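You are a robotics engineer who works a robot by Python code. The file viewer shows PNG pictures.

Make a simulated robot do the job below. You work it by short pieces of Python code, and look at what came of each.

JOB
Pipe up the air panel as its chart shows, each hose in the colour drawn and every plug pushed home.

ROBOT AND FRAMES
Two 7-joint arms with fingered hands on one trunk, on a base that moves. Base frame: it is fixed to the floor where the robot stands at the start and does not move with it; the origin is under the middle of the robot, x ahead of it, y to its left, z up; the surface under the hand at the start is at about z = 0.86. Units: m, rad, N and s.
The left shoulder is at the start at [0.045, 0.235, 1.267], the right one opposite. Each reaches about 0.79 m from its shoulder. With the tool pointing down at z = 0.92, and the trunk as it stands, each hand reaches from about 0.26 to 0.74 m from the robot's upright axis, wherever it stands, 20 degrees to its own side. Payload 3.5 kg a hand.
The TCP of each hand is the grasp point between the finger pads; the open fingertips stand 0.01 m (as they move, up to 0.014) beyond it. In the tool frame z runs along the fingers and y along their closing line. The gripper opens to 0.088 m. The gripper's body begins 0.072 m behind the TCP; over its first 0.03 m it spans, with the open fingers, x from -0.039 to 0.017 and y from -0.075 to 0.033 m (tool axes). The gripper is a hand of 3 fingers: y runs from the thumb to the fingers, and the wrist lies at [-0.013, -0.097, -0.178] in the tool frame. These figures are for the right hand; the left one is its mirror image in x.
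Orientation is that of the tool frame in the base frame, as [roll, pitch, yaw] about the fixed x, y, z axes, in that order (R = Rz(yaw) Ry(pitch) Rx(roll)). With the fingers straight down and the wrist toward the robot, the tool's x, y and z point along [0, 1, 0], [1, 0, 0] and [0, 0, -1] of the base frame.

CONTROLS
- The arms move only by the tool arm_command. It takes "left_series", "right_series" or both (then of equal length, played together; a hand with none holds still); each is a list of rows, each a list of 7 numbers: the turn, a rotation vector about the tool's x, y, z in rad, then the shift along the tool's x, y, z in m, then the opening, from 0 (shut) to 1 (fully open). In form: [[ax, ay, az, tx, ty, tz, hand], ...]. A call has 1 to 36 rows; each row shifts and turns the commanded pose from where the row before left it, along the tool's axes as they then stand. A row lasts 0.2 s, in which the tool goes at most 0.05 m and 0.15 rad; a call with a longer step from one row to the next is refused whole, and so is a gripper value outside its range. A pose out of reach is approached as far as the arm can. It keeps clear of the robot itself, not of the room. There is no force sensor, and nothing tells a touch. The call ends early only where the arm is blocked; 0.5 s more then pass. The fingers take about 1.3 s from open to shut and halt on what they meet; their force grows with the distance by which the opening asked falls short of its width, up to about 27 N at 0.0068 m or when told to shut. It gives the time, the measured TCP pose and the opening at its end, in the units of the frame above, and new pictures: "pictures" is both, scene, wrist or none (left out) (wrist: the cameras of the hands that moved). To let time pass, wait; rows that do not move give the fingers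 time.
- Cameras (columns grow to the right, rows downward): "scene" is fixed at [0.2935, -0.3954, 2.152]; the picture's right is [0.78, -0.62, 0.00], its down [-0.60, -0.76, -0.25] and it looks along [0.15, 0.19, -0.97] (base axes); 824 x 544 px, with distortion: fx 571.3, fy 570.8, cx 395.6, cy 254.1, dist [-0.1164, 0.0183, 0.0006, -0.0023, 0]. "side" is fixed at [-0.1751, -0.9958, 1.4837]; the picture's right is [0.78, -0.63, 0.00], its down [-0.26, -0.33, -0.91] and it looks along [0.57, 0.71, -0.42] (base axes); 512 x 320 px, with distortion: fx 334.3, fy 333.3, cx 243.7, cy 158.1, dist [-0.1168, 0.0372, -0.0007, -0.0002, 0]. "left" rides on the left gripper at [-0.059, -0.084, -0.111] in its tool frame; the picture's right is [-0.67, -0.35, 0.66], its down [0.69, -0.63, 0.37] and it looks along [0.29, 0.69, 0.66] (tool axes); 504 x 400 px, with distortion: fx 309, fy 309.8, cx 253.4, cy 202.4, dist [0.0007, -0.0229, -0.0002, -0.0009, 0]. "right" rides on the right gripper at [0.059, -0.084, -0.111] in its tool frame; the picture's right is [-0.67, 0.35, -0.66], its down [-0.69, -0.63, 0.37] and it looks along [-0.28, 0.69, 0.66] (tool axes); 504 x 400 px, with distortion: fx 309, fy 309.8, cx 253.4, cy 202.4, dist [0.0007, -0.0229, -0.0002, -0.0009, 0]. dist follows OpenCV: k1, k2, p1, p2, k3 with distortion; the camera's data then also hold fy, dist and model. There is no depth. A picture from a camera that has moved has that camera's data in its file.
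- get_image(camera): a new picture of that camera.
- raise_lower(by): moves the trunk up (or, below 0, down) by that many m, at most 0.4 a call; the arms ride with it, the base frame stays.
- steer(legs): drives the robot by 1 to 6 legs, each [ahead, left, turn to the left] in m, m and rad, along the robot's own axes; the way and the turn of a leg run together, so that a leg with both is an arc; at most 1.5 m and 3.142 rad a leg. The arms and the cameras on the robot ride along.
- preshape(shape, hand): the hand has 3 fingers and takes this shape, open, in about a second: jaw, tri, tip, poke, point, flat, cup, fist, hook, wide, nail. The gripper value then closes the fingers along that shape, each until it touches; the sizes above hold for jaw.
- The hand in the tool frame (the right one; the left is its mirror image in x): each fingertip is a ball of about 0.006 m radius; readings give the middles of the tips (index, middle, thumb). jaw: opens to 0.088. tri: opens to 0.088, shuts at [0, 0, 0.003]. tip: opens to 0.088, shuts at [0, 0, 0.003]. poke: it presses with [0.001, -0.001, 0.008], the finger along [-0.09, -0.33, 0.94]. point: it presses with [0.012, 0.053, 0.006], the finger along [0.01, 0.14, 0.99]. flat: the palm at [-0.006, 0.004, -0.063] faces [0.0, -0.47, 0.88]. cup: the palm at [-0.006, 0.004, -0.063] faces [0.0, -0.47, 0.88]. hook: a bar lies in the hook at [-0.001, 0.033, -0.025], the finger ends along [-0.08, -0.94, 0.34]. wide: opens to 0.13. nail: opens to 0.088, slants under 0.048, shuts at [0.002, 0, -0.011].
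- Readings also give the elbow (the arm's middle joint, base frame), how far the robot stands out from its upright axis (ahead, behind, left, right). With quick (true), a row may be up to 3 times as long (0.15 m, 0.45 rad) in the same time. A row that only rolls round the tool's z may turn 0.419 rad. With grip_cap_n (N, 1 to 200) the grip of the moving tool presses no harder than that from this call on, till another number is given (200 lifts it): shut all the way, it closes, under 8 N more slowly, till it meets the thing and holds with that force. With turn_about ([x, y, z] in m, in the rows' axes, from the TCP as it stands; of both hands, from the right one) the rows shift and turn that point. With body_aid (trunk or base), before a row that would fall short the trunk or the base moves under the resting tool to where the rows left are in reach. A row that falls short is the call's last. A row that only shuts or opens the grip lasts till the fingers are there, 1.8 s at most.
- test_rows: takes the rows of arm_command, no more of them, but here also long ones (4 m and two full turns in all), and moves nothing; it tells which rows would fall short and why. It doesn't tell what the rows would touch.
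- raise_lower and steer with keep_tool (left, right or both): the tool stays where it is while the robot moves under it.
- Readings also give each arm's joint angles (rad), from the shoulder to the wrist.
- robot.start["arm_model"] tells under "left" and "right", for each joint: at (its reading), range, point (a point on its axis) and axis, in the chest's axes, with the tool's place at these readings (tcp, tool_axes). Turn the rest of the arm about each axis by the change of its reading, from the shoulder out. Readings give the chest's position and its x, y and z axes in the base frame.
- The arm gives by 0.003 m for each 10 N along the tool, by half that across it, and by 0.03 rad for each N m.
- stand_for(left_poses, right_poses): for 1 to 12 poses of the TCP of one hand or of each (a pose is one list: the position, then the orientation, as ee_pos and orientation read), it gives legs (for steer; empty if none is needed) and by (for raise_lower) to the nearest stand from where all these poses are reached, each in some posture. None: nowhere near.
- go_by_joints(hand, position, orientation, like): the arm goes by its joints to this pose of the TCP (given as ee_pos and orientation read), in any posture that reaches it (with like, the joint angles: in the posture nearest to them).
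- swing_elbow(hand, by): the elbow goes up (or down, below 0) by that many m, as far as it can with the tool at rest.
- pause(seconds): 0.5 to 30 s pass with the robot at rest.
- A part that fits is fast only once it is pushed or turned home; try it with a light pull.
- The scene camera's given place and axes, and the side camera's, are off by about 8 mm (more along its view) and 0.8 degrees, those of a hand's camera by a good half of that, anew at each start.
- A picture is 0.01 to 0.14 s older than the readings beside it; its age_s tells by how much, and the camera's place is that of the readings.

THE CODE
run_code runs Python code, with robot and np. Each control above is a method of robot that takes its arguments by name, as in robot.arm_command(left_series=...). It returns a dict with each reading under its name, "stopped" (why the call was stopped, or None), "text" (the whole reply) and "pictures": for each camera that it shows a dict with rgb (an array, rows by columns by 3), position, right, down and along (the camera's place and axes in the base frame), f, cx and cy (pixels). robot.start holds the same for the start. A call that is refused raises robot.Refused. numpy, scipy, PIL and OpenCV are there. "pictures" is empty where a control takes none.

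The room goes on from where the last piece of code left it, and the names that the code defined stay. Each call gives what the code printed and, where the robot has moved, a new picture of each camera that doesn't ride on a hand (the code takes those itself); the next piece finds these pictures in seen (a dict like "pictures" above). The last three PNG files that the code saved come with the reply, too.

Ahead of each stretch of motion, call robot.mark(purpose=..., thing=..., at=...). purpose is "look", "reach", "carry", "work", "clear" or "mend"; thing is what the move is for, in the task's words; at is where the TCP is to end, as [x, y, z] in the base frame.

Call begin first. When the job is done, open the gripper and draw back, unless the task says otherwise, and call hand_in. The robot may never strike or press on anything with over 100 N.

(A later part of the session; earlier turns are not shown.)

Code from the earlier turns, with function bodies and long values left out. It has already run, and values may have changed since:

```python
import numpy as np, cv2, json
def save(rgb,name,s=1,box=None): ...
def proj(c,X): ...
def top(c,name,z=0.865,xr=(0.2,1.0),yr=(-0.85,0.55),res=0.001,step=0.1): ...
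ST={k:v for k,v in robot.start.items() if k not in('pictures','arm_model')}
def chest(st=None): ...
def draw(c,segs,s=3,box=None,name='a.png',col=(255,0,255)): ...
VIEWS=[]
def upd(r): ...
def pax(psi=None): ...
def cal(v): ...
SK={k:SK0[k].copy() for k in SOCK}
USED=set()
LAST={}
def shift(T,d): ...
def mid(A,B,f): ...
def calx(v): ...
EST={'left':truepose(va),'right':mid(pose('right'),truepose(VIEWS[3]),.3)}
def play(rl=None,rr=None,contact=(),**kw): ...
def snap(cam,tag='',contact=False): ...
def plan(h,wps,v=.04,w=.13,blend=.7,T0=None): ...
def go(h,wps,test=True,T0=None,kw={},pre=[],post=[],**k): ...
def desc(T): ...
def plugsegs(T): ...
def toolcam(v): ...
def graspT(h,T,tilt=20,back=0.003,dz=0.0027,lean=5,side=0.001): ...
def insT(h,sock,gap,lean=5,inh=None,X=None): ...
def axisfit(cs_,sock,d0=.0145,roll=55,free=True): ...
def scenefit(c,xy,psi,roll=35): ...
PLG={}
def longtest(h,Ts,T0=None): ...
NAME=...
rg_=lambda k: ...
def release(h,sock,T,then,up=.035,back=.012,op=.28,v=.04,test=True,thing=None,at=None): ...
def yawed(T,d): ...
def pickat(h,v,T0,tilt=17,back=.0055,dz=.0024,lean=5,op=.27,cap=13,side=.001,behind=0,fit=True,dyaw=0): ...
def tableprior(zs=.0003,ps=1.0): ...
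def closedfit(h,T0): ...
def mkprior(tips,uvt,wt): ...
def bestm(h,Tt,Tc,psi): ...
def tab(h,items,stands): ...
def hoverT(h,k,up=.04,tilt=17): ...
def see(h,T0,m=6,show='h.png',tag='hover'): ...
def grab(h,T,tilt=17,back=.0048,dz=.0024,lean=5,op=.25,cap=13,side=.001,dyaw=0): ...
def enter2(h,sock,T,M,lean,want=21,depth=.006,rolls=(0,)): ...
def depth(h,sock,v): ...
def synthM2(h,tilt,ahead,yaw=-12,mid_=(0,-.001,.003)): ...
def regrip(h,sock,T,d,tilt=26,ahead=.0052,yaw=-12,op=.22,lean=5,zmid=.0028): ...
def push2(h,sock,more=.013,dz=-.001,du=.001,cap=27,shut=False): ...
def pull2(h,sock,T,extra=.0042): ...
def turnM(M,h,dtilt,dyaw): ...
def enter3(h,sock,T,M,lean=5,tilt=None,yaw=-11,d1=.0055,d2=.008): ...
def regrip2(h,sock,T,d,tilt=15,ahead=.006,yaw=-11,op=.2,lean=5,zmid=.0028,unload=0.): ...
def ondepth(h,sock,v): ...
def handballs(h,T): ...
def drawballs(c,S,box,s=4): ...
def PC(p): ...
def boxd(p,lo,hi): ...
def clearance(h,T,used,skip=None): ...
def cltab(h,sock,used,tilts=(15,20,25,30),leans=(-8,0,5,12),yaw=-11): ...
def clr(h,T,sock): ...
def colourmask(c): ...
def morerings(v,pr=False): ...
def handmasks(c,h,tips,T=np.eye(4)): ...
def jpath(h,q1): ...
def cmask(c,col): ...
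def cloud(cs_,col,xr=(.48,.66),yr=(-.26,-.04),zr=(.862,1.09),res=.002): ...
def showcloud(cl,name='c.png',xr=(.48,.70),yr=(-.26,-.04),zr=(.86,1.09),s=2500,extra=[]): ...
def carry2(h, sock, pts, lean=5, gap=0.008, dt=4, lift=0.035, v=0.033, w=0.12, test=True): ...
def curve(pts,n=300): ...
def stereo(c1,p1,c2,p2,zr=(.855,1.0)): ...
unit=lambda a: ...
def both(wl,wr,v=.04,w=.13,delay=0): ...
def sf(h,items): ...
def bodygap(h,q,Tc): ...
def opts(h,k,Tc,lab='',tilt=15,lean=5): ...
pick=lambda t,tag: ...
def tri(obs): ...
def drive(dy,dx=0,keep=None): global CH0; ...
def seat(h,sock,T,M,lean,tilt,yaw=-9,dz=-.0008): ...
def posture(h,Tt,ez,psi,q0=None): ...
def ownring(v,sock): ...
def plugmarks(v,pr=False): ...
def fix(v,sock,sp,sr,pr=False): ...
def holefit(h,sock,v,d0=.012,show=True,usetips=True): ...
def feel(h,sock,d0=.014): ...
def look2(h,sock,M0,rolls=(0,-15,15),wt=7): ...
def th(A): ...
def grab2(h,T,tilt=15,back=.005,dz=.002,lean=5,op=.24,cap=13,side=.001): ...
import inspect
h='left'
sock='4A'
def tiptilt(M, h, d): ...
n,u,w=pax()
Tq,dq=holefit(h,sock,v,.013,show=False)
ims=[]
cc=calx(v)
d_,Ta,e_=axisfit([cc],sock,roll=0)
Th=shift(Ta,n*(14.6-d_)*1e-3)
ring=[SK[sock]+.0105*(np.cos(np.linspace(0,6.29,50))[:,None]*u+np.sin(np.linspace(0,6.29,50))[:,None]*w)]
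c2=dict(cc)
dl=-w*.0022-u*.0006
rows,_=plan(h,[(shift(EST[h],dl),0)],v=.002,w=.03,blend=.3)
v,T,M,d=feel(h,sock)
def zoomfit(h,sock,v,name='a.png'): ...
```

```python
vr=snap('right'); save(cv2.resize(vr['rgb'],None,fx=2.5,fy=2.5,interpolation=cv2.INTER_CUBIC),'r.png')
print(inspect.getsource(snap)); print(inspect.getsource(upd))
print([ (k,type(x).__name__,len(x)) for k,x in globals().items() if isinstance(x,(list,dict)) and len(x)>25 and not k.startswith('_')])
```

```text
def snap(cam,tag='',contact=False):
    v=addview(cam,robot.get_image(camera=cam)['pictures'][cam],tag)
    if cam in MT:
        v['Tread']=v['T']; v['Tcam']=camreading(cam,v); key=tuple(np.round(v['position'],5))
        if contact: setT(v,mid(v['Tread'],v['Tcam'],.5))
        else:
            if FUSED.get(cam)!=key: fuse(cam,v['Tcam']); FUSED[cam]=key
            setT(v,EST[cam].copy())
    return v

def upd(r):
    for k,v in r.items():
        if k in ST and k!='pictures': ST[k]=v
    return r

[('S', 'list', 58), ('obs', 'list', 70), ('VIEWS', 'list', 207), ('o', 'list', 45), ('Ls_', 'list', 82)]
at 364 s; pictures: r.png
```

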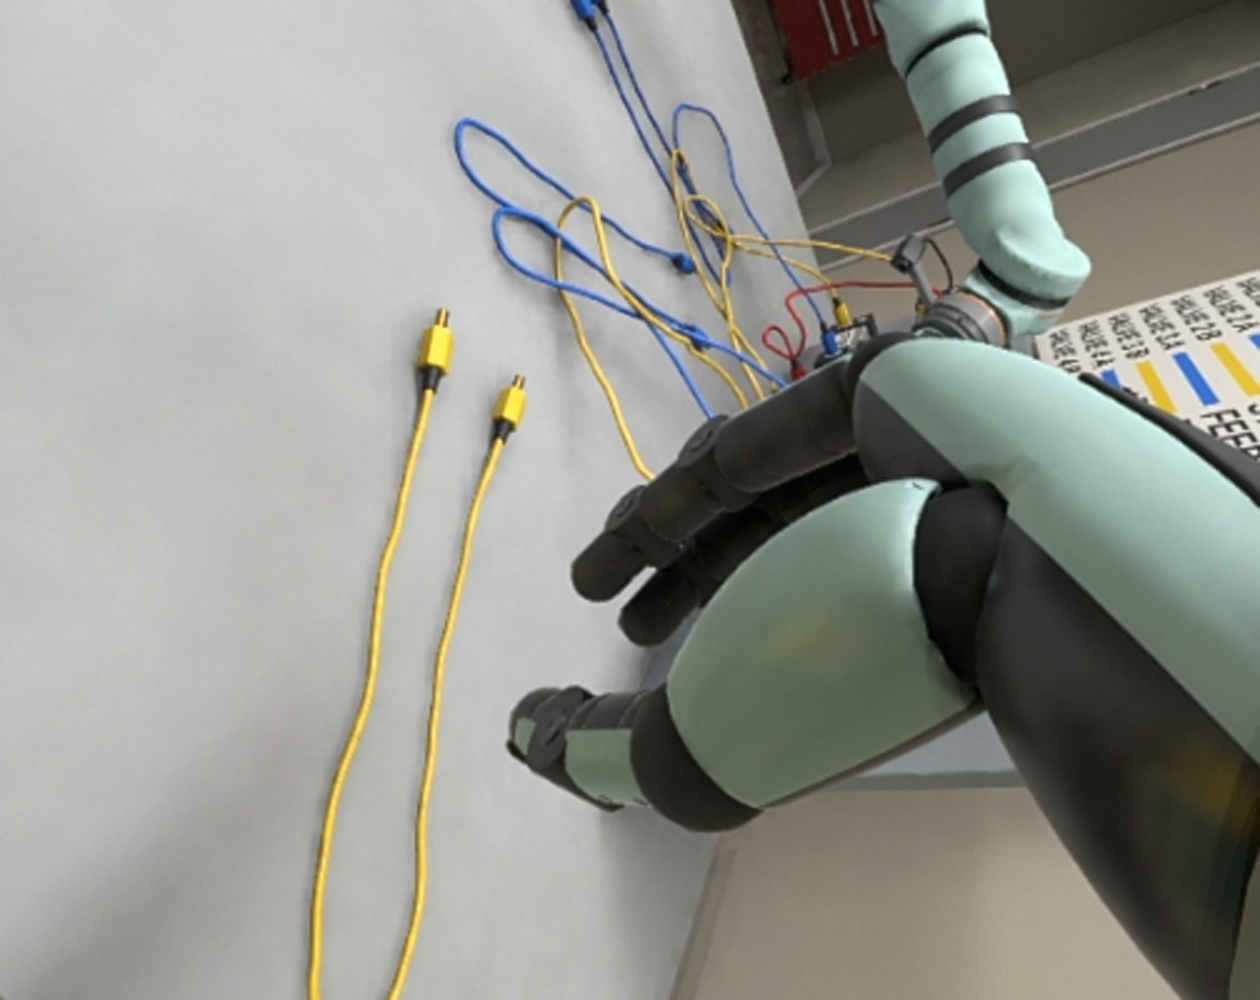

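```python
O=SK['1B']-np.array([n,u,w]).T@PC(SK['1B'])
W=lambda p:O+np.array(p)@np.array([n,u,w])
def boxsegs(a,b):
    P=[W([x,y,z]) for x in(a[0],b[0]) for y in(a[1],b[1]) for z in(a[2],b[2])]
    return [np.linspace(P[i],P[j],8) for i in range(8) for j in range(i) if bin(i^j).count('1')==1]
a_=np.linspace(0,6.29,40)
gs=[np.array([W([x,.072+.027*np.cos(t),.158+.027*np.sin(t)]) for t in a_]) for x in(0,-.012)]
segs=gs+boxsegs([0,-.025,-.035],[.05,.205,.1])+boxsegs([0,-.025,.115],[.05,.11,.19])
def ballsegs(c,B):
    out=[]
    for p,r in B:
        d=unit(p-c['position']); e1=unit(np.cross(d,[0,0,1.])); e2=np.cross(d,e1); out.append(p+r*(np.cos(a_)[:,None]*e1+np.sin(a_)[:,None]*e2))
    return out
B=handballs(h,T)[-10:]
cr=calx(vr); draw(cr,segs+ballsegs(cr,B),6,(290,70,470,200),'r.png')
cs=cal(snap('scene')); draw(cs,segs+ballsegs(cs,B),7,(420,130,570,280),'s1.png')
cd=cal(snap('side')); draw(cd,segs+ballsegs(cd,B),9,(230,90,350,200),'s2.png')
```

```text
at 364 s; pictures: r.png, s1.png, s2.png
```

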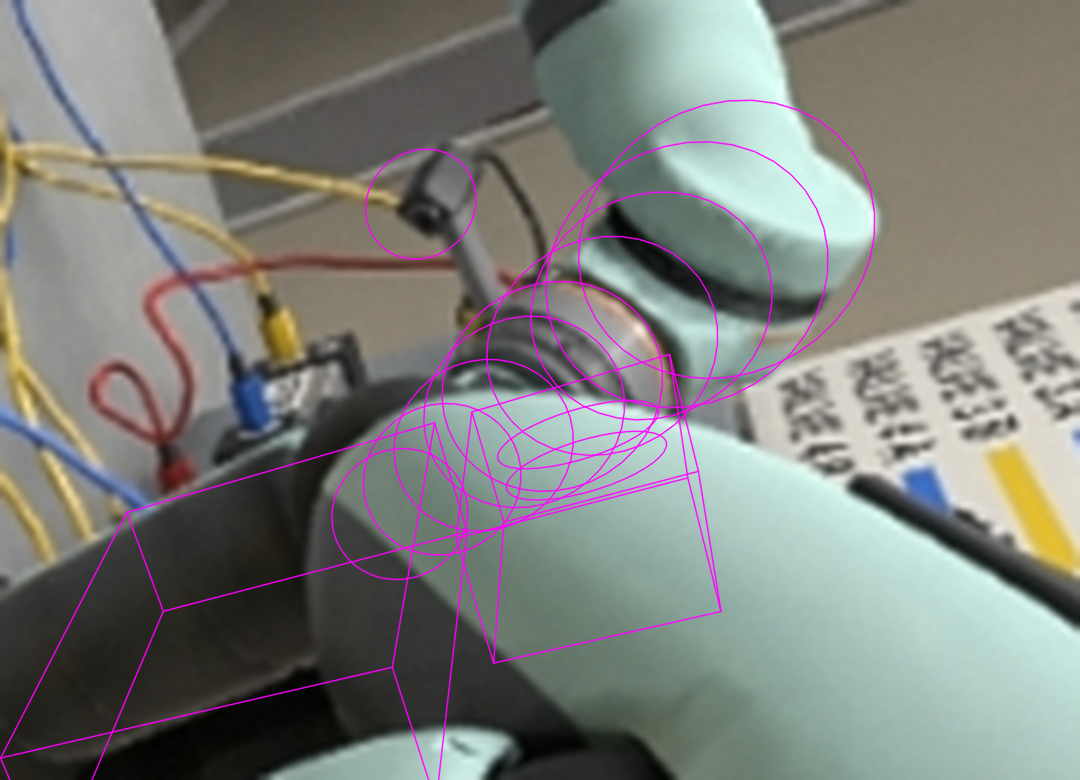

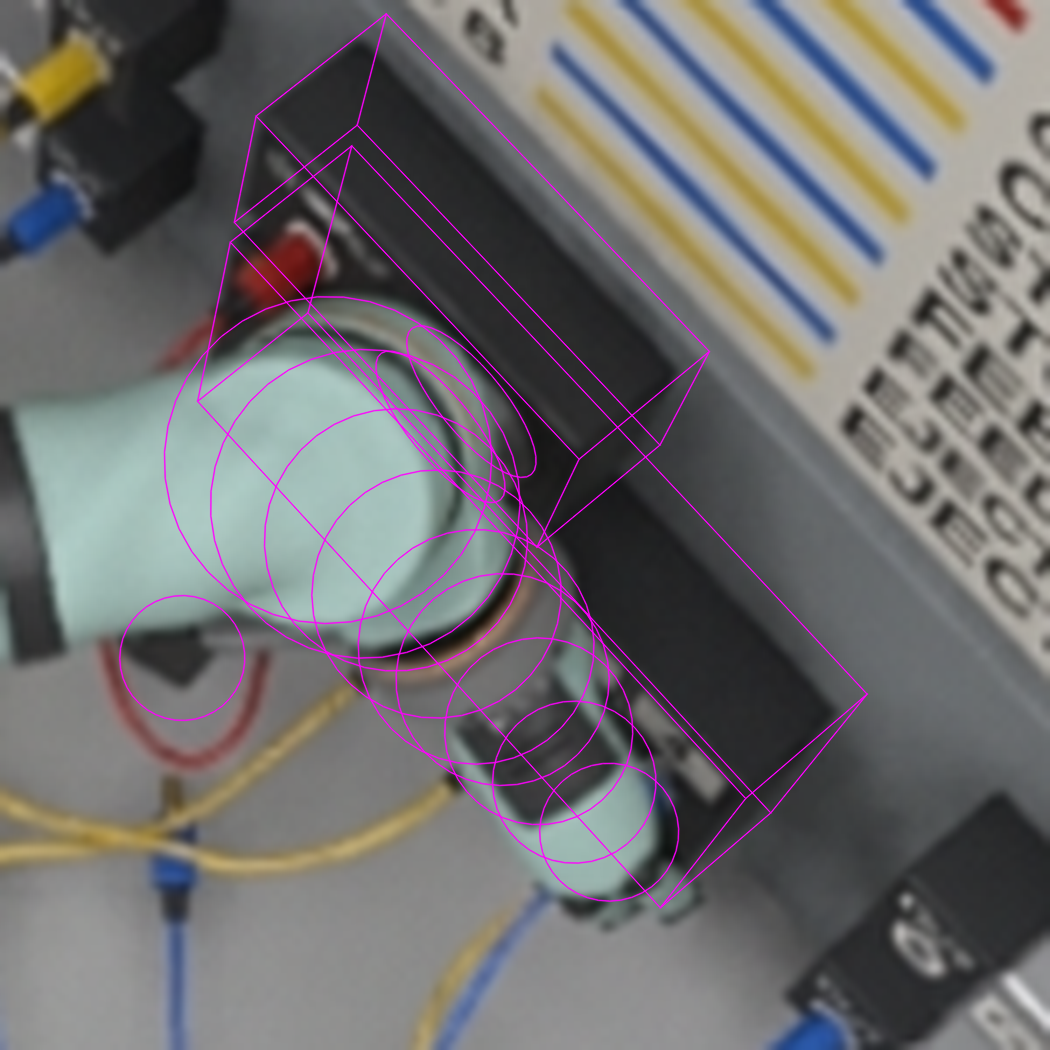

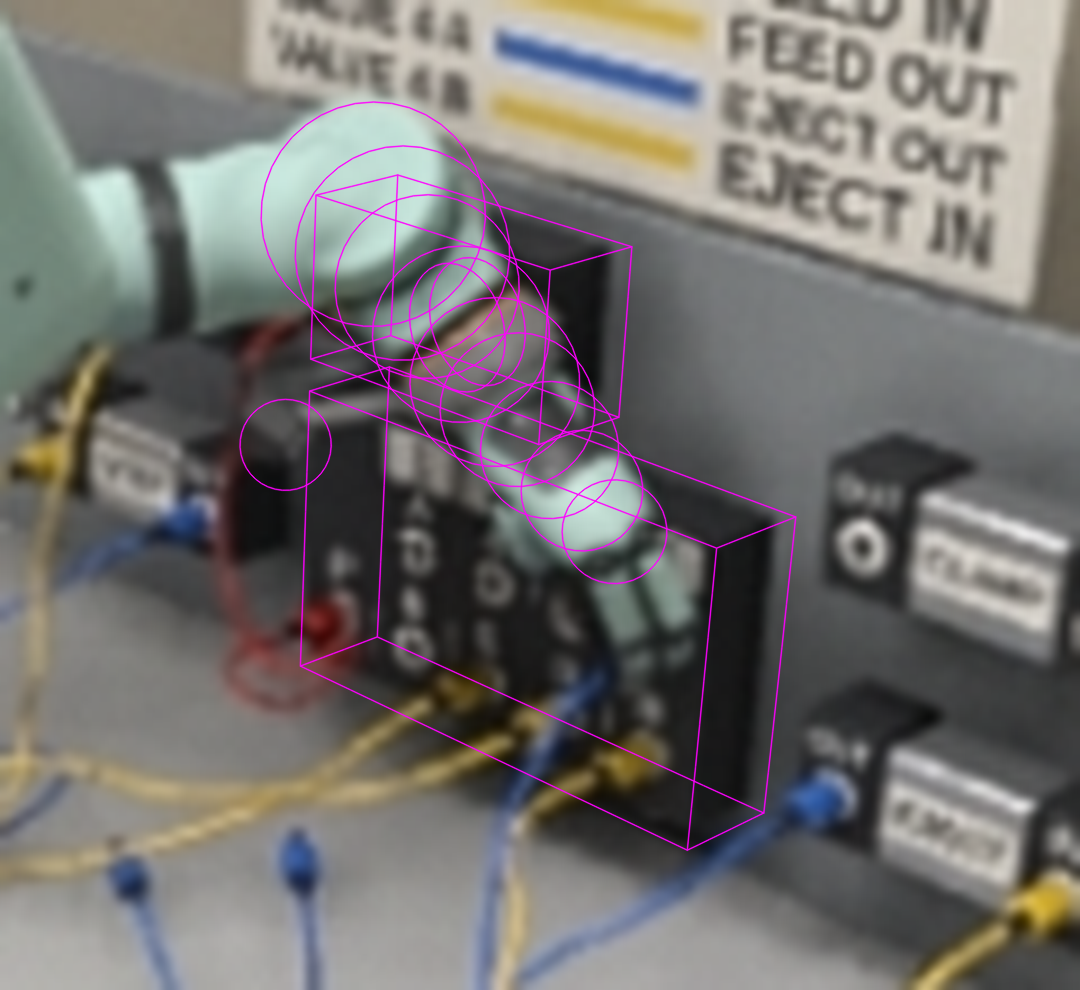

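```python
robot.mark(purpose='work',thing='light pull on '+LAST['thing']+' in '+NAME[sock],at=list(T[:3,3]-n*.003))
Tc_=EST[h].copy(); Tc_[:3,3]=T[:3,3]-w*.0015-u*.0008-n*.0038
rows,_=plan(h,[(Tc_,0)],v=.004,w=.03,blend=.3)
play(rl=rows,contact=(h,),grip_cap_n=13)
v,T,M,d=feel(h,sock); dd=ondepth(h,sock,v); zoomfit(h,sock,v); print(ST['chest position'],ST['right_ee_pos'])
```

```text
loc left ['3A', '3B', '4B'] tcp shift mm [-0.71  1.47  0.37] rot [0.2 1.6 0.3] max px 0.69
hand vs command: depth 2.7 right 0.1 up 0.7 mm [-2.8 -4.3  0.7]
4A in bore: depth 13.8 axis right 0.1 up 2.1 deg | centre right -0.0 up -0.2 mm | e 0.71
c(mm) [ 6.5 -1.6  6.4] tilt 22.2 yaw -9.8 tip(mm) [31.4 -6.3 16.6] | tips (along,right,up) [[-13.5, 9.6, -1.1], [0.3, 8.5, 5.7], [-5.6, -10.4, 0.2]] TCP to face 22.2
4A depth on axis 13.58
4A in bore: depth 13.3 axis right 1.1 up 1.1 deg | centre right -0.3 up 0.0 mm | e 0.70
[0.0396, -0.4703, 1.0919] [0.5237, -0.7618, 1.0506]
at 365 s; pictures: scene, side, a.png
```

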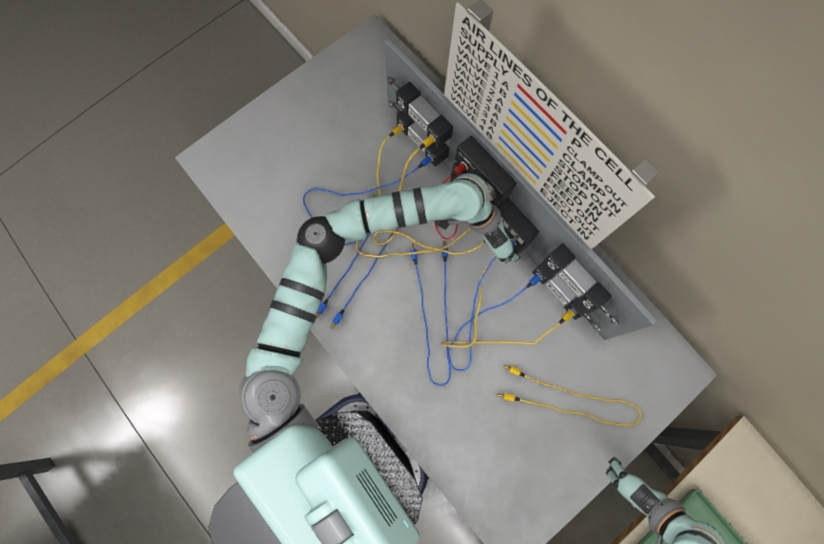

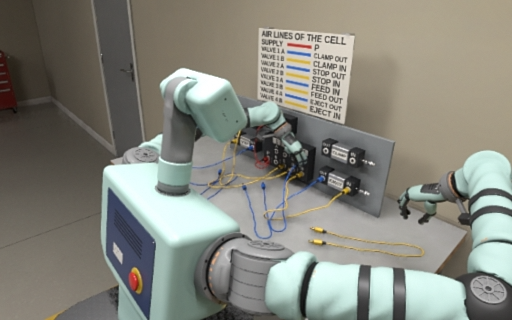

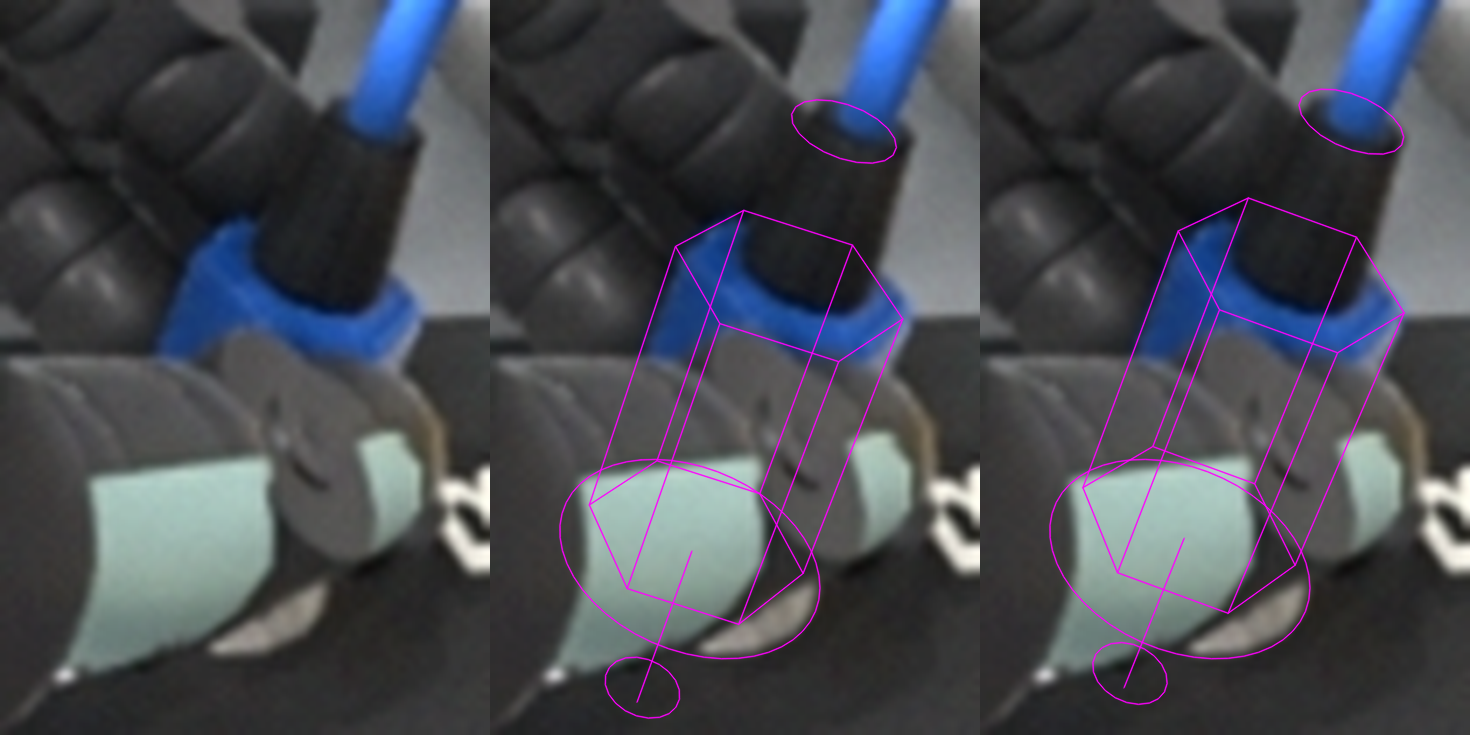

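```python
USED.add('4A'); T4A=T.copy()
cs=cal(snap('scene')); top(cs,'t.png',.868,(.2,.75),(-.75,.15),res=.0006,step=.05)
for k,xy,ps in(('yR2a',(.517,-.495),122),('yR2b',(.476,-.535),128),('bC1',(.575,-.19),52),('bC2',(.514,-.151),62),('bL2',(.515,.005),45),('bM1',(.27,-.12),-160),('bM2',(.285,-.161),-160)):
    PLG[k],e=scenefit(cs,xy,ps); print(k,desc(PLG[k]),'%.2f'%e)
for s_ in('1B','1A','2A','3A','CO','CI','FI'):
    for hh in('left','right'):
        for ln in(0,5):
            M1=synthM2(hh,15,.0055,-2); M2=synthM2(hh,25,.003,-10)
            print(s_,hh,ln,'entry:',clr(hh,insT(hh,s_,-.0055,ln,M1),s_),'| final:',clr(hh,insT(hh,s_,-.015,ln,M2),s_))
```

```text
yR2a c [ 0.5232 -0.4995  0.8685] yaw 115.8 pitch 0.0 roll 35.0 tip [ 0.5113 -0.4749  0.8685] 0.46
yR2b c [ 0.4758 -0.5352  0.8685] yaw 128.5 pitch 0.0 roll 35.0 tip [ 0.4588 -0.5138  0.8685] 0.47
bC1 c [ 0.5805 -0.1834  0.8685] yaw 49.9 pitch 0.0 roll 35.0 tip [ 0.5981 -0.1624  0.8685] 1.21
bC2 c [ 0.5144 -0.1511  0.8685] yaw 62.3 pitch 0.0 roll 35.0 tip [ 0.5272 -0.1269  0.8685] 1.10
bL2 c [0.5161 0.0066 0.8685] yaw 47.1 pitch 0.0 roll 35.0 tip [0.5348 0.0267 0.8685] 0.62
bM1 c [ 0.2707 -0.1195  0.8685] yaw -159.9 pitch 0.0 roll 35.0 tip [ 0.245  -0.1289  0.8685] 0.75
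bM2 c [ 0.2851 -0.1611  0.8685] yaw -160.2 pitch 0.0 roll 35.0 tip [ 0.2594 -0.1703  0.8685] 0.40
1B left 0 entry: plugs -12 supply 13 valves 14 | final: plugs -4 valves 9 supply 14
1B left 5 entry: plugs -1 supply 13 valves 14 | final: plugs -2 valves 9 supply 15
1B right 0 entry: gauge 5 supply 13 valves 14 | final: valves 9 gauge 10 plugs 14
1B right 5 entry: gauge 10 supply 13 plugs 13 | final: valves 9 plugs 11 supply 15
1A left 0 entry: plugs -25 gauge 9 supply 13 | final: plugs -25 valves 9 gauge 13
1A left 5 entry: plugs -26 gauge 12 supply 13 | final: plugs -22 valves 9 supply 14
1A right 0 entry: gauge 1 supply 13 valves 16 | final: gauge 2 valves 9 supply 14
1A right 5 entry: gauge 1 supply 13 valves 16 | final: gauge 3 valves 9 supply 14
2A left 0 entry: plugs 0 gauge 1 supply 13 | final: plugs -7 gauge 2 valves 9
2A left 5 entry: plugs -10 gauge 1 supply 13 | final: plugs -15 gauge 3 valves 9
2A right 0 entry: gauge 6 supply 15 valves 16 | final: gauge 9 valves 9 supply 16
2A right 5 entry: gauge 8 supply 15 valves 16 | final: valves 9 gauge 12 supply 17
3A left 0 entry: gauge 1 supply 13 valves 16 | final: gauge 2 valves 9 supply 14
3A left 5 entry: gauge 1 supply 13 plugs 15 | final: gauge 2 plugs 6 valves 9
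3A right 0 entry: plugs 15 valves 16 supply 20 | final: valves 9 plugs 14 supply 22
3A right 5 entry: plugs 13 valves 16 supply 22 | final: valves 9 plugs 11 supply 24
CO left 0 entry: cyl 16 back 49 valves 61 | final: cyl 9 back 45 valves 56
CO left 5 entry: cyl 16 back 49 valves 59 | final: cyl 9 back 45 valves 54
CO right 0 entry: cyl 16 back 49 valves 64 | final: cyl 9 back 45 valves 63
CO right 5 entry: cyl 16 back 49 valves 67 | final: cyl 9 back 45 valves 66
CI left 0 entry: cyl 16 back 49 plugs 89 | final: cyl 9 back 45 plugs 88
CI left 5 entry: cyl 16 back 49 plugs 90 | final: cyl 9 back 45 plugs 89
CI right 0 entry: cyl 16 back 49 plugs 89 | final: cyl 9 back 45 plugs 88
CI right 5 entry: cyl 16 back 49 plugs 90 | final: cyl 9 back 45 plugs 89
FI left 0 entry: cyl 16 back 49 plugs 72 | final: cyl 9 back 45 plugs 74
FI left 5 entry: cyl 16 back 49 plugs 75 | final: cyl 9 back 45 plugs 76
FI right 0 entry: cyl 16 back 49 plugs 69 | final: cyl 9 back 45 plugs 66
FI right 5 entry: cyl 16 back 49 plugs 65 | final: cyl 9 back 45 plugs 62
at 365 s; pictures: t.png
```

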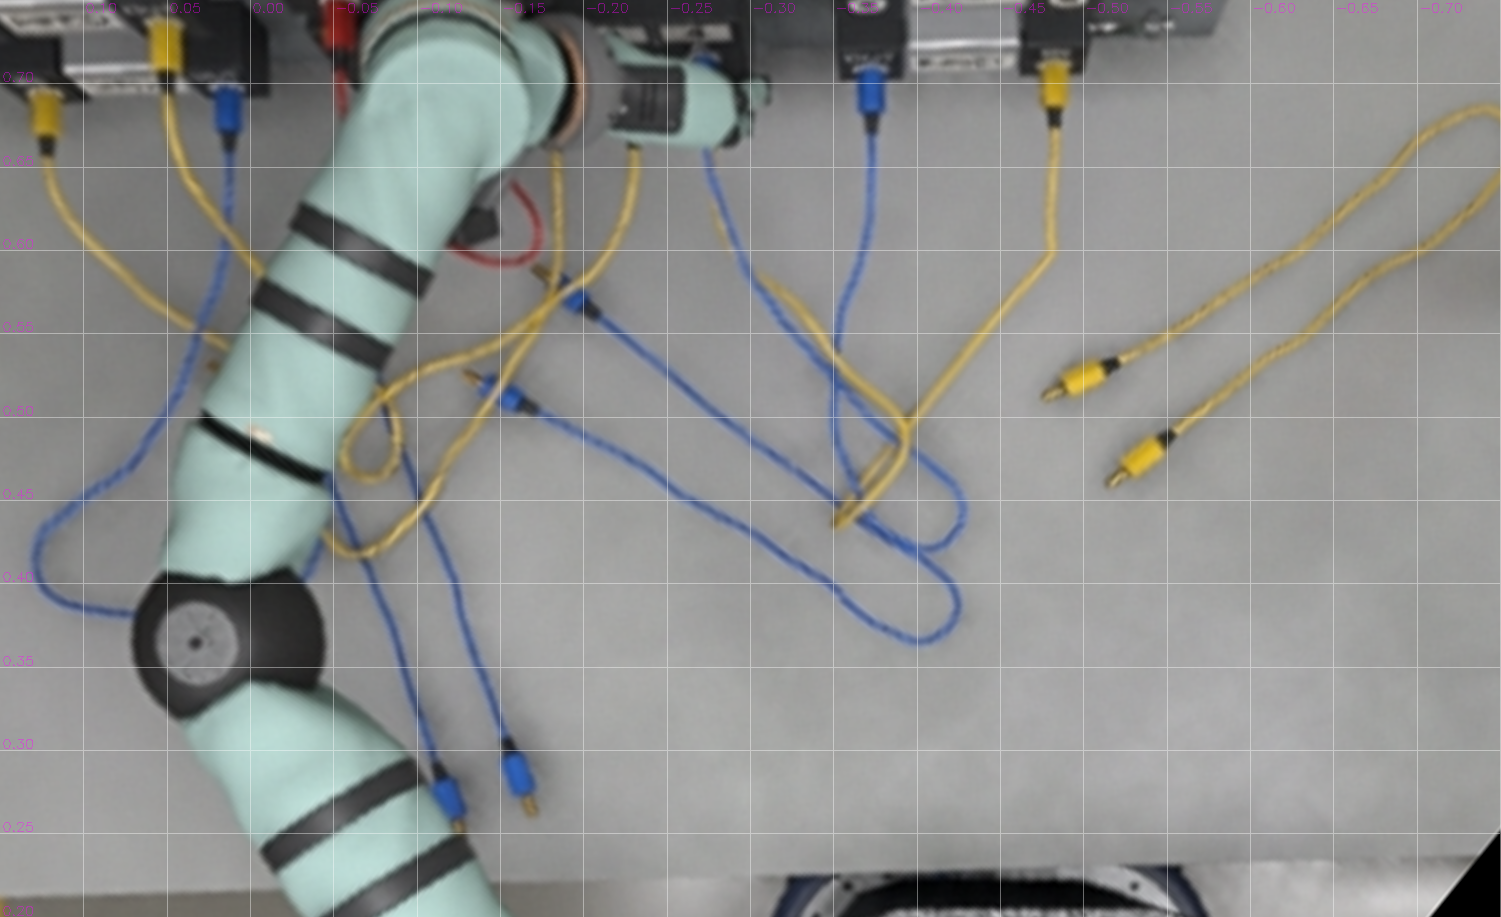

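```python
release(h,sock,T4A,None,op=.24,up=.032,back=.02)
v=snap(h,'4Aafter'); v['tipsread']=v['tips']; Tt=fix(v,'4A',.001,.0025)
for k in('4A','4B','3B','EO','EI'):
    try: ondepth(h,k,v)
    except Exception as e: print(k,e)
save(cv2.resize(v['rgb'],None,fx=2.5,fy=2.5,interpolation=cv2.INTER_CUBIC),'w.png')
for k in('yR2a','yR2b'): opts('left',k,chest())
```

```text
left at [ 0.6388 -0.2837  1.0033] err mm [-0.35 -0.72 -0.66] mrad [1.7 1.3 0.1] open 0.0202 
  q [1.6, 1.114, -1.11, 1.316, 2.491, -1.306, -1.019] elbow [0.3311, -0.0502, 1.1309] chest [0.0369, -0.471, 1.0921]
loc left ['4A', '3B', '4B'] tcp shift mm [-1.17 -0.26 -0.43] rot [-0.3  1.5 -0.3] max px 0.63
4A depth on axis 13.84
4B depth on axis 14.77
3B depth on axis 14.83
EO depth on axis 12.71
EI depth on axis 14.87
 left yR2a margin 0.52 gap 0.153 [ 2.23  0.14 -2.05  1.36  2.08 -1.66  2.48] elbow [ 0.36 -0.36  1.2 ]
 left yR2b margin 0.34 gap 0.124 [ 2.31 -0.05 -2.08  1.22  2.42 -1.78  2.66] elbow [ 0.33 -0.41  1.2 ]
at 367 s; pictures: scene, side, w.png
```

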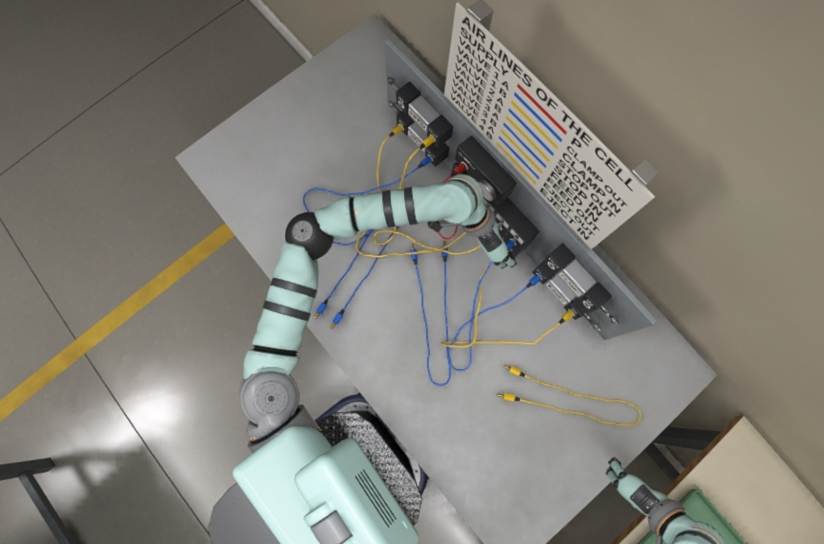

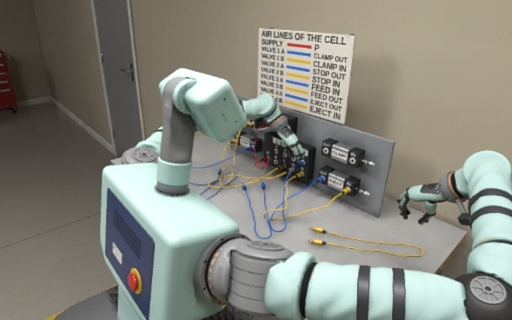

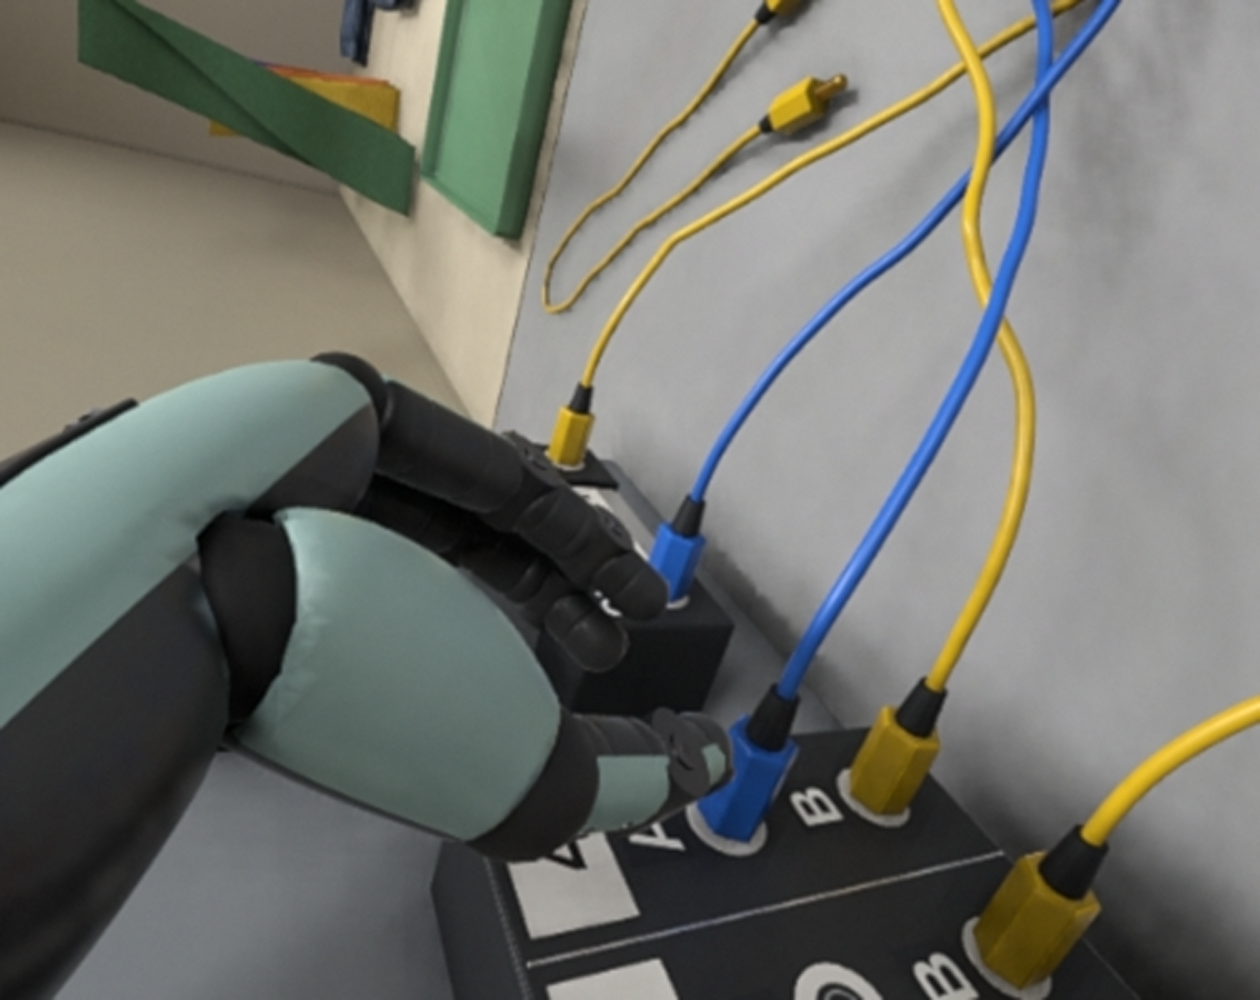

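```python
cc=calx(v); cc['occ'],cc['nolum']=handmasks(toolcam(v),h,v['tipsread']); c2=dict(cc); c2['rgb']=np.clip(cc['rgb']*1.5,0,255); ims=[]
for k in('4A','4B'):
    d_,Ta,e_=axisfit([cc],k,roll=0); Th=shift(Ta,n*(14.8-d_)*1e-3); uu=proj(cc,Th[:3,3])[0].astype(int); box=(uu[0]-28,uu[1]-45,uu[0]+28,uu[1]+38)
    ring=[SK[k]+.0096*(np.cos(a_)[:,None]*u+np.sin(a_)[:,None]*w)]
    ims+=[draw(c2,[],8,box,None),draw(c2,plugsegs(Th)+ring,8,box,None)]
save(np.hstack(ims),'a.png')
cs=cal(snap('scene'))
for k in sorted(USED):
    try: print(k,'scene depth %.1f'%axisfit([cs],k,roll=0)[0],end=' | ')
    except Exception as e: print(k,e)
```

```text
2B scene depth 14.9 | 3B scene depth 8.5 | 4A scene depth 15.8 | 4B scene depth 7.4 | EI scene depth 14.4 | EO scene depth 13.9 | FO scene depth 14.8 | P scene depth 21.3 | SI scene depth 14.6 | SO scene depth 13.8 | SUP scene depth 13.7 |
at 367 s; pictures: a.png
```

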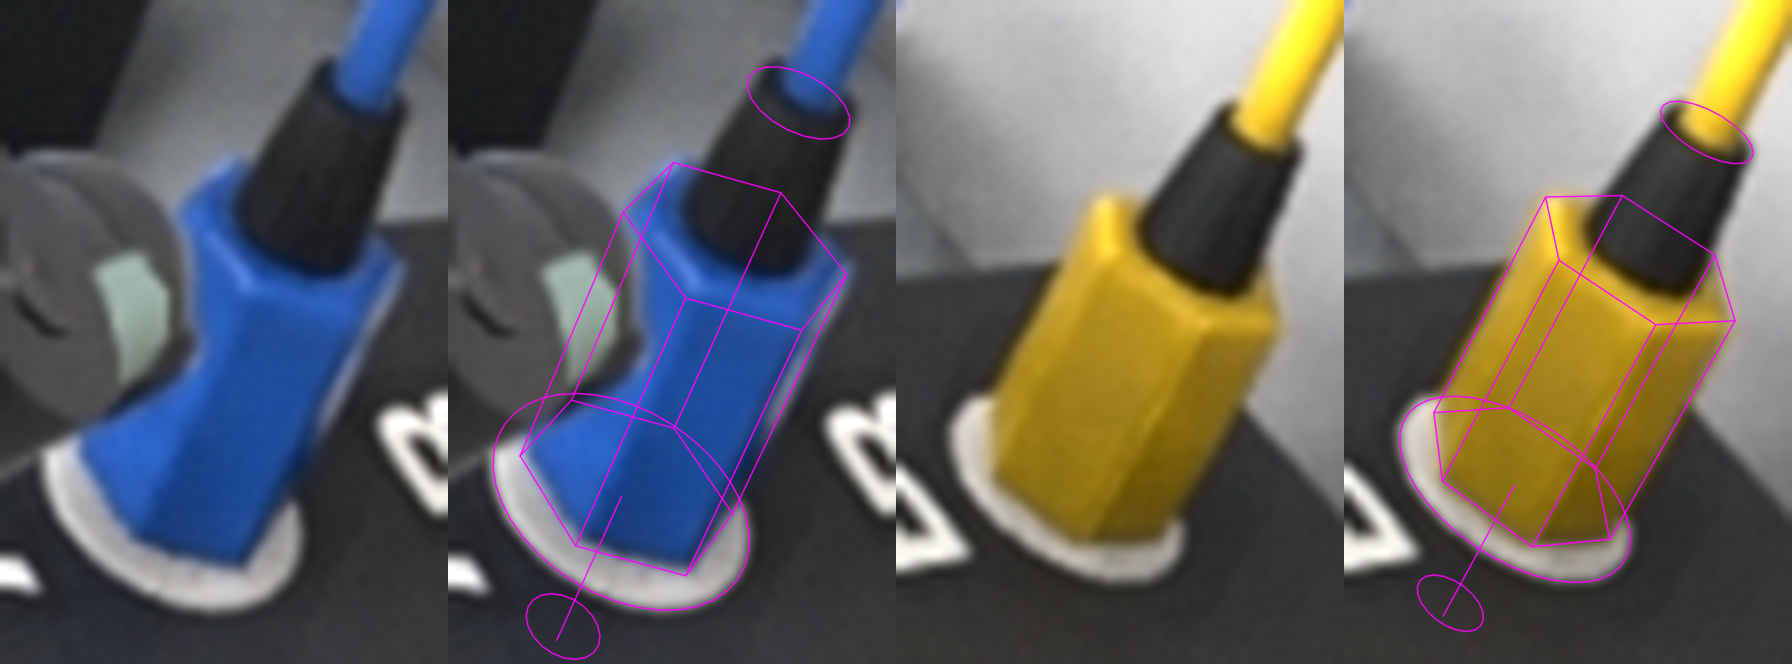

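```python
def vdepth(i,keys):
    vv=VIEWS[i]; hh=vv['cam']; cc=calx(vv); cc['occ'],cc['nolum']=handmasks(toolcam(vv),hh,vv.get('tipsread',vv['tips'])); o=[]
    for k in keys:
        pc=SK[k]-n*.013
        if (pc-cc['position'])@cc['along']<.03: continue
        uu=proj(cc,pc)[0]
        if not(15<uu[0]<490 and 15<uu[1]<385) or cc['occ'][int(uu[1]),int(uu[0])]: continue
        try: d_,Ta,e_=axisfit([cc],k,roll=0); o.append('%s %.1f (%.0fcm)'%(k,d_,100*np.linalg.norm(pc-cc['position'])))
        except Exception as e: pass
    print(i,hh,vv['tag'],o)
for i in(83,85,86): vdepth(i,['P','SUP','SI'])
for i in(101,103,105,106,108,109): vdepth(i,['P','2B'])
for i in(112,113,115,117,118): vdepth(i,['SO','P','SI','2B'])
for i in(198,199,200,201,209): vdepth(i,['EO','EI','4B','3B'])
for i in(185,186,188,189): vdepth(i,['4B','3B','2B','P','SO'])
```

```text
83 right 2B ['P 17.0 (22cm)', 'SI 14.5 (40cm)']
85 right 2B ['SI 14.4 (40cm)']
86 right 2B ['SI 14.4 (40cm)']
101 left SO ['P 14.4 (24cm)', '2B 14.0 (32cm)']
103 left SO ['2B 14.2 (31cm)']
105 left SO ['2B 14.1 (30cm)']
106 left SO ['2B 14.2 (30cm)']
108 left SO ['2B 14.3 (31cm)']
109 left SO ['2B 14.3 (31cm)']
112 left FO ['SO 14.5 (24cm)', '2B 14.3 (36cm)']
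113 left FO ['SO 14.7 (23cm)', '2B 14.2 (36cm)']
115 left FO ['SO 14.5 (23cm)', '2B 14.3 (36cm)']
117 left FO ['SO 14.8 (23cm)', '2B 14.3 (36cm)']
118 left FO ['SO 14.4 (23cm)', '2B 14.3 (36cm)']
198 left 4A ['EO 15.3 (24cm)', 'EI 14.5 (33cm)', '4B 14.9 (19cm)']
199 left 4A ['EO 11.2 (23cm)', 'EI 14.7 (32cm)', '4B 14.7 (18cm)', '3B 14.6 (16cm)']
200 left 4A ['EO 14.6 (23cm)', 'EI 14.3 (32cm)', '4B 14.8 (18cm)', '3B 15.0 (16cm)']
201 left 4A ['EO 11.0 (23cm)', 'EI 14.2 (32cm)', '4B 14.3 (18cm)', '3B 14.3 (16cm)']
209 left 4A ['EO 11.5 (24cm)', 'EI 13.8 (33cm)', '4B 14.5 (18cm)', '3B 14.7 (16cm)']
185 right EO ['4B 15.5 (24cm)', '3B 15.0 (27cm)', '2B 14.2 (31cm)', 'SO 14.2 (47cm)']
186 right EO ['4B 15.3 (23cm)', '3B 11.8 (27cm)', '2B 14.2 (31cm)', 'SO 14.0 (48cm)']
188 right EO ['4B 13.1 (23cm)', '3B 15.2 (27cm)', '2B 14.4 (31cm)', 'SO 14.3 (48cm)']
189 right EO ['4B 11.4 (23cm)', '3B 13.2 (27cm)', '2B 14.3 (31cm)', 'SO 14.4 (48cm)']
at 367 s; pictures: none, as the robot has not moved
```

```python
h='left'; LAST['thing']='yellow hose plug'
H=hoverT(h,'yR2a',.04,15); A=EST[h]
B1=mid(A,H,.25); B1[:3,3]=[.585,-.33,1.02]
B2=mid(A,H,.75); B2[:3,3]=[.535,-.47,.98]
wps=[(B1,.24),(B2,.24),(H,.24,.6)]
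Tg=graspT(h,PLG['yR2a'],15,.005,.002,5)
print(longtest(h,[B1,B2,H,Tg]))
go(h,wps,v=.04,test='show')
```

```text
every row is in reach
21 every row is in reach
left fingertips at the last pose, as now bent (base frame): [[0.542, -0.498, 0.907], [0.535, -0.487, 0.911], [0.509, -0.51, 0.905]]
at 367 s; pictures: scene, side
```

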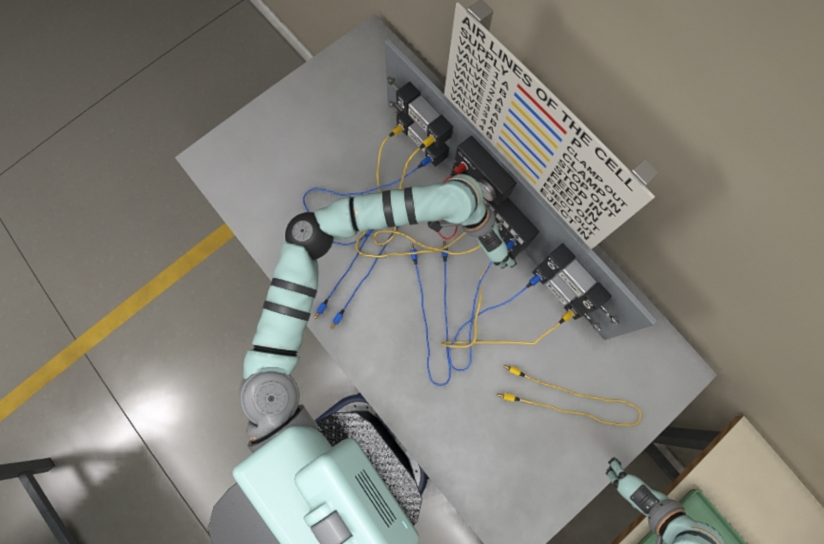

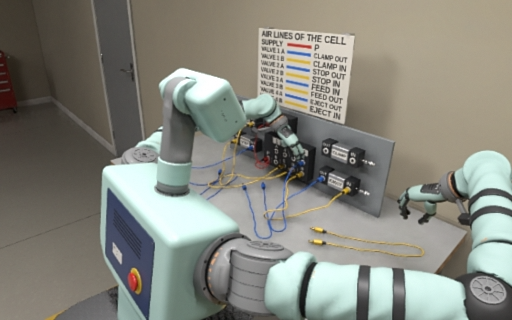

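```python
robot.mark(purpose='reach',thing='yellow hose plug',at=list(Tg[:3,3]))
go(h,wps,v=.04)
v,Tp,e=see(h,PLG['yR2a'])
cs=cal(snap('scene'))
for k in sorted(USED): print(k,'%.1f'%axisfit([cs],k,roll=0)[0],end=' | ')
```

```text
left at [ 0.5243 -0.5044  0.9091] err mm [-1.73 -1.28 -1.83] mrad [ 0.8  1.2 -0. ] open 0.0202 
  q [2.218, 0.243, -1.878, 1.424, 2.093, -1.869, 2.545] elbow [0.3674, -0.3363, 1.2069] chest [0.0389, -0.4725, 1.0912]
plug c [ 0.5224 -0.5029  0.8686] yaw 116.0 pitch 0.1 roll 32.9 tip [ 0.5104 -0.4783  0.8686] e 0.55 moved 3.5 mm
2B 14.1 | 3B 14.7 | 4A 12.9 | 4B 6.6 | EI 14.3 | EO 13.9 | FO 14.9 | P 14.4 | SI 14.7 | SO 13.8 | SUP 13.7 |
at 372 s; pictures: scene, side, h.png
```

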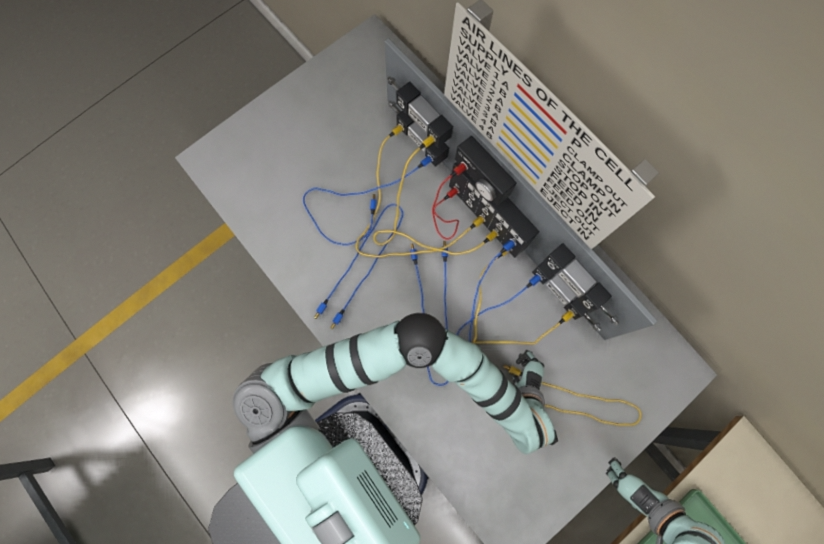

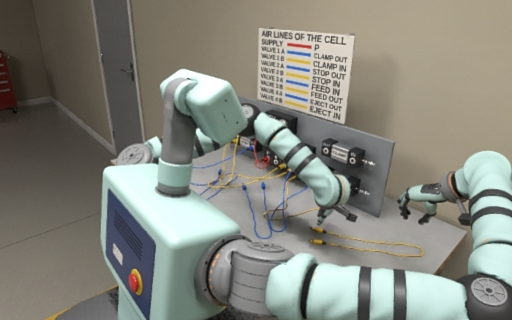

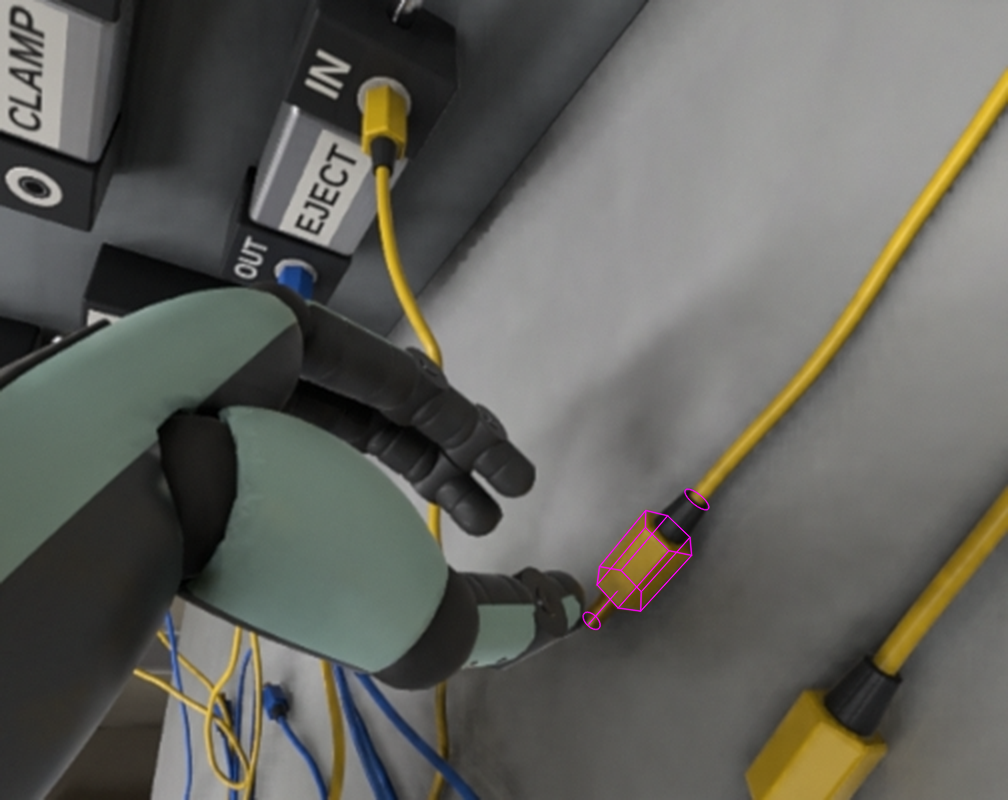

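```python
out=grab(h,Tp,tilt=15,back=.0052,dz=.002,lean=5,op=.24,cap=13)
```

```text
left at [ 0.5246 -0.5065  0.8706] err mm [-0.93  0.63  0.07] mrad [ 0.8  1.2 -3.4] open 0.0211 
  q [2.149, 0.188, -1.908, 1.377, 2.03, -1.829, 2.555] elbow [0.3714, -0.342, 1.1803] chest [0.0372, -0.4736, 1.0906]
closed c(mm) [ 4.8 -0.7  3.4] tilt 14.7 yaw -0.6 tip(mm) [31.3 -1.  10.3] e 0.65 tips [[-9.5, -10.6, -2.8], [3.9, -10.0, 2.0], [-3.8, 10.8, -1.7]] c [ 0.5221 -0.5021  0.8685] yaw 116.5 pitch 0.3 roll 33.9 
[[-0.0046, 0.0101, 0.0033], [0.0095, 0.0103, 0.0036], [-0.0001, -0.0109, 0.0019]]
at 375 s; pictures: scene, side, a.png
```

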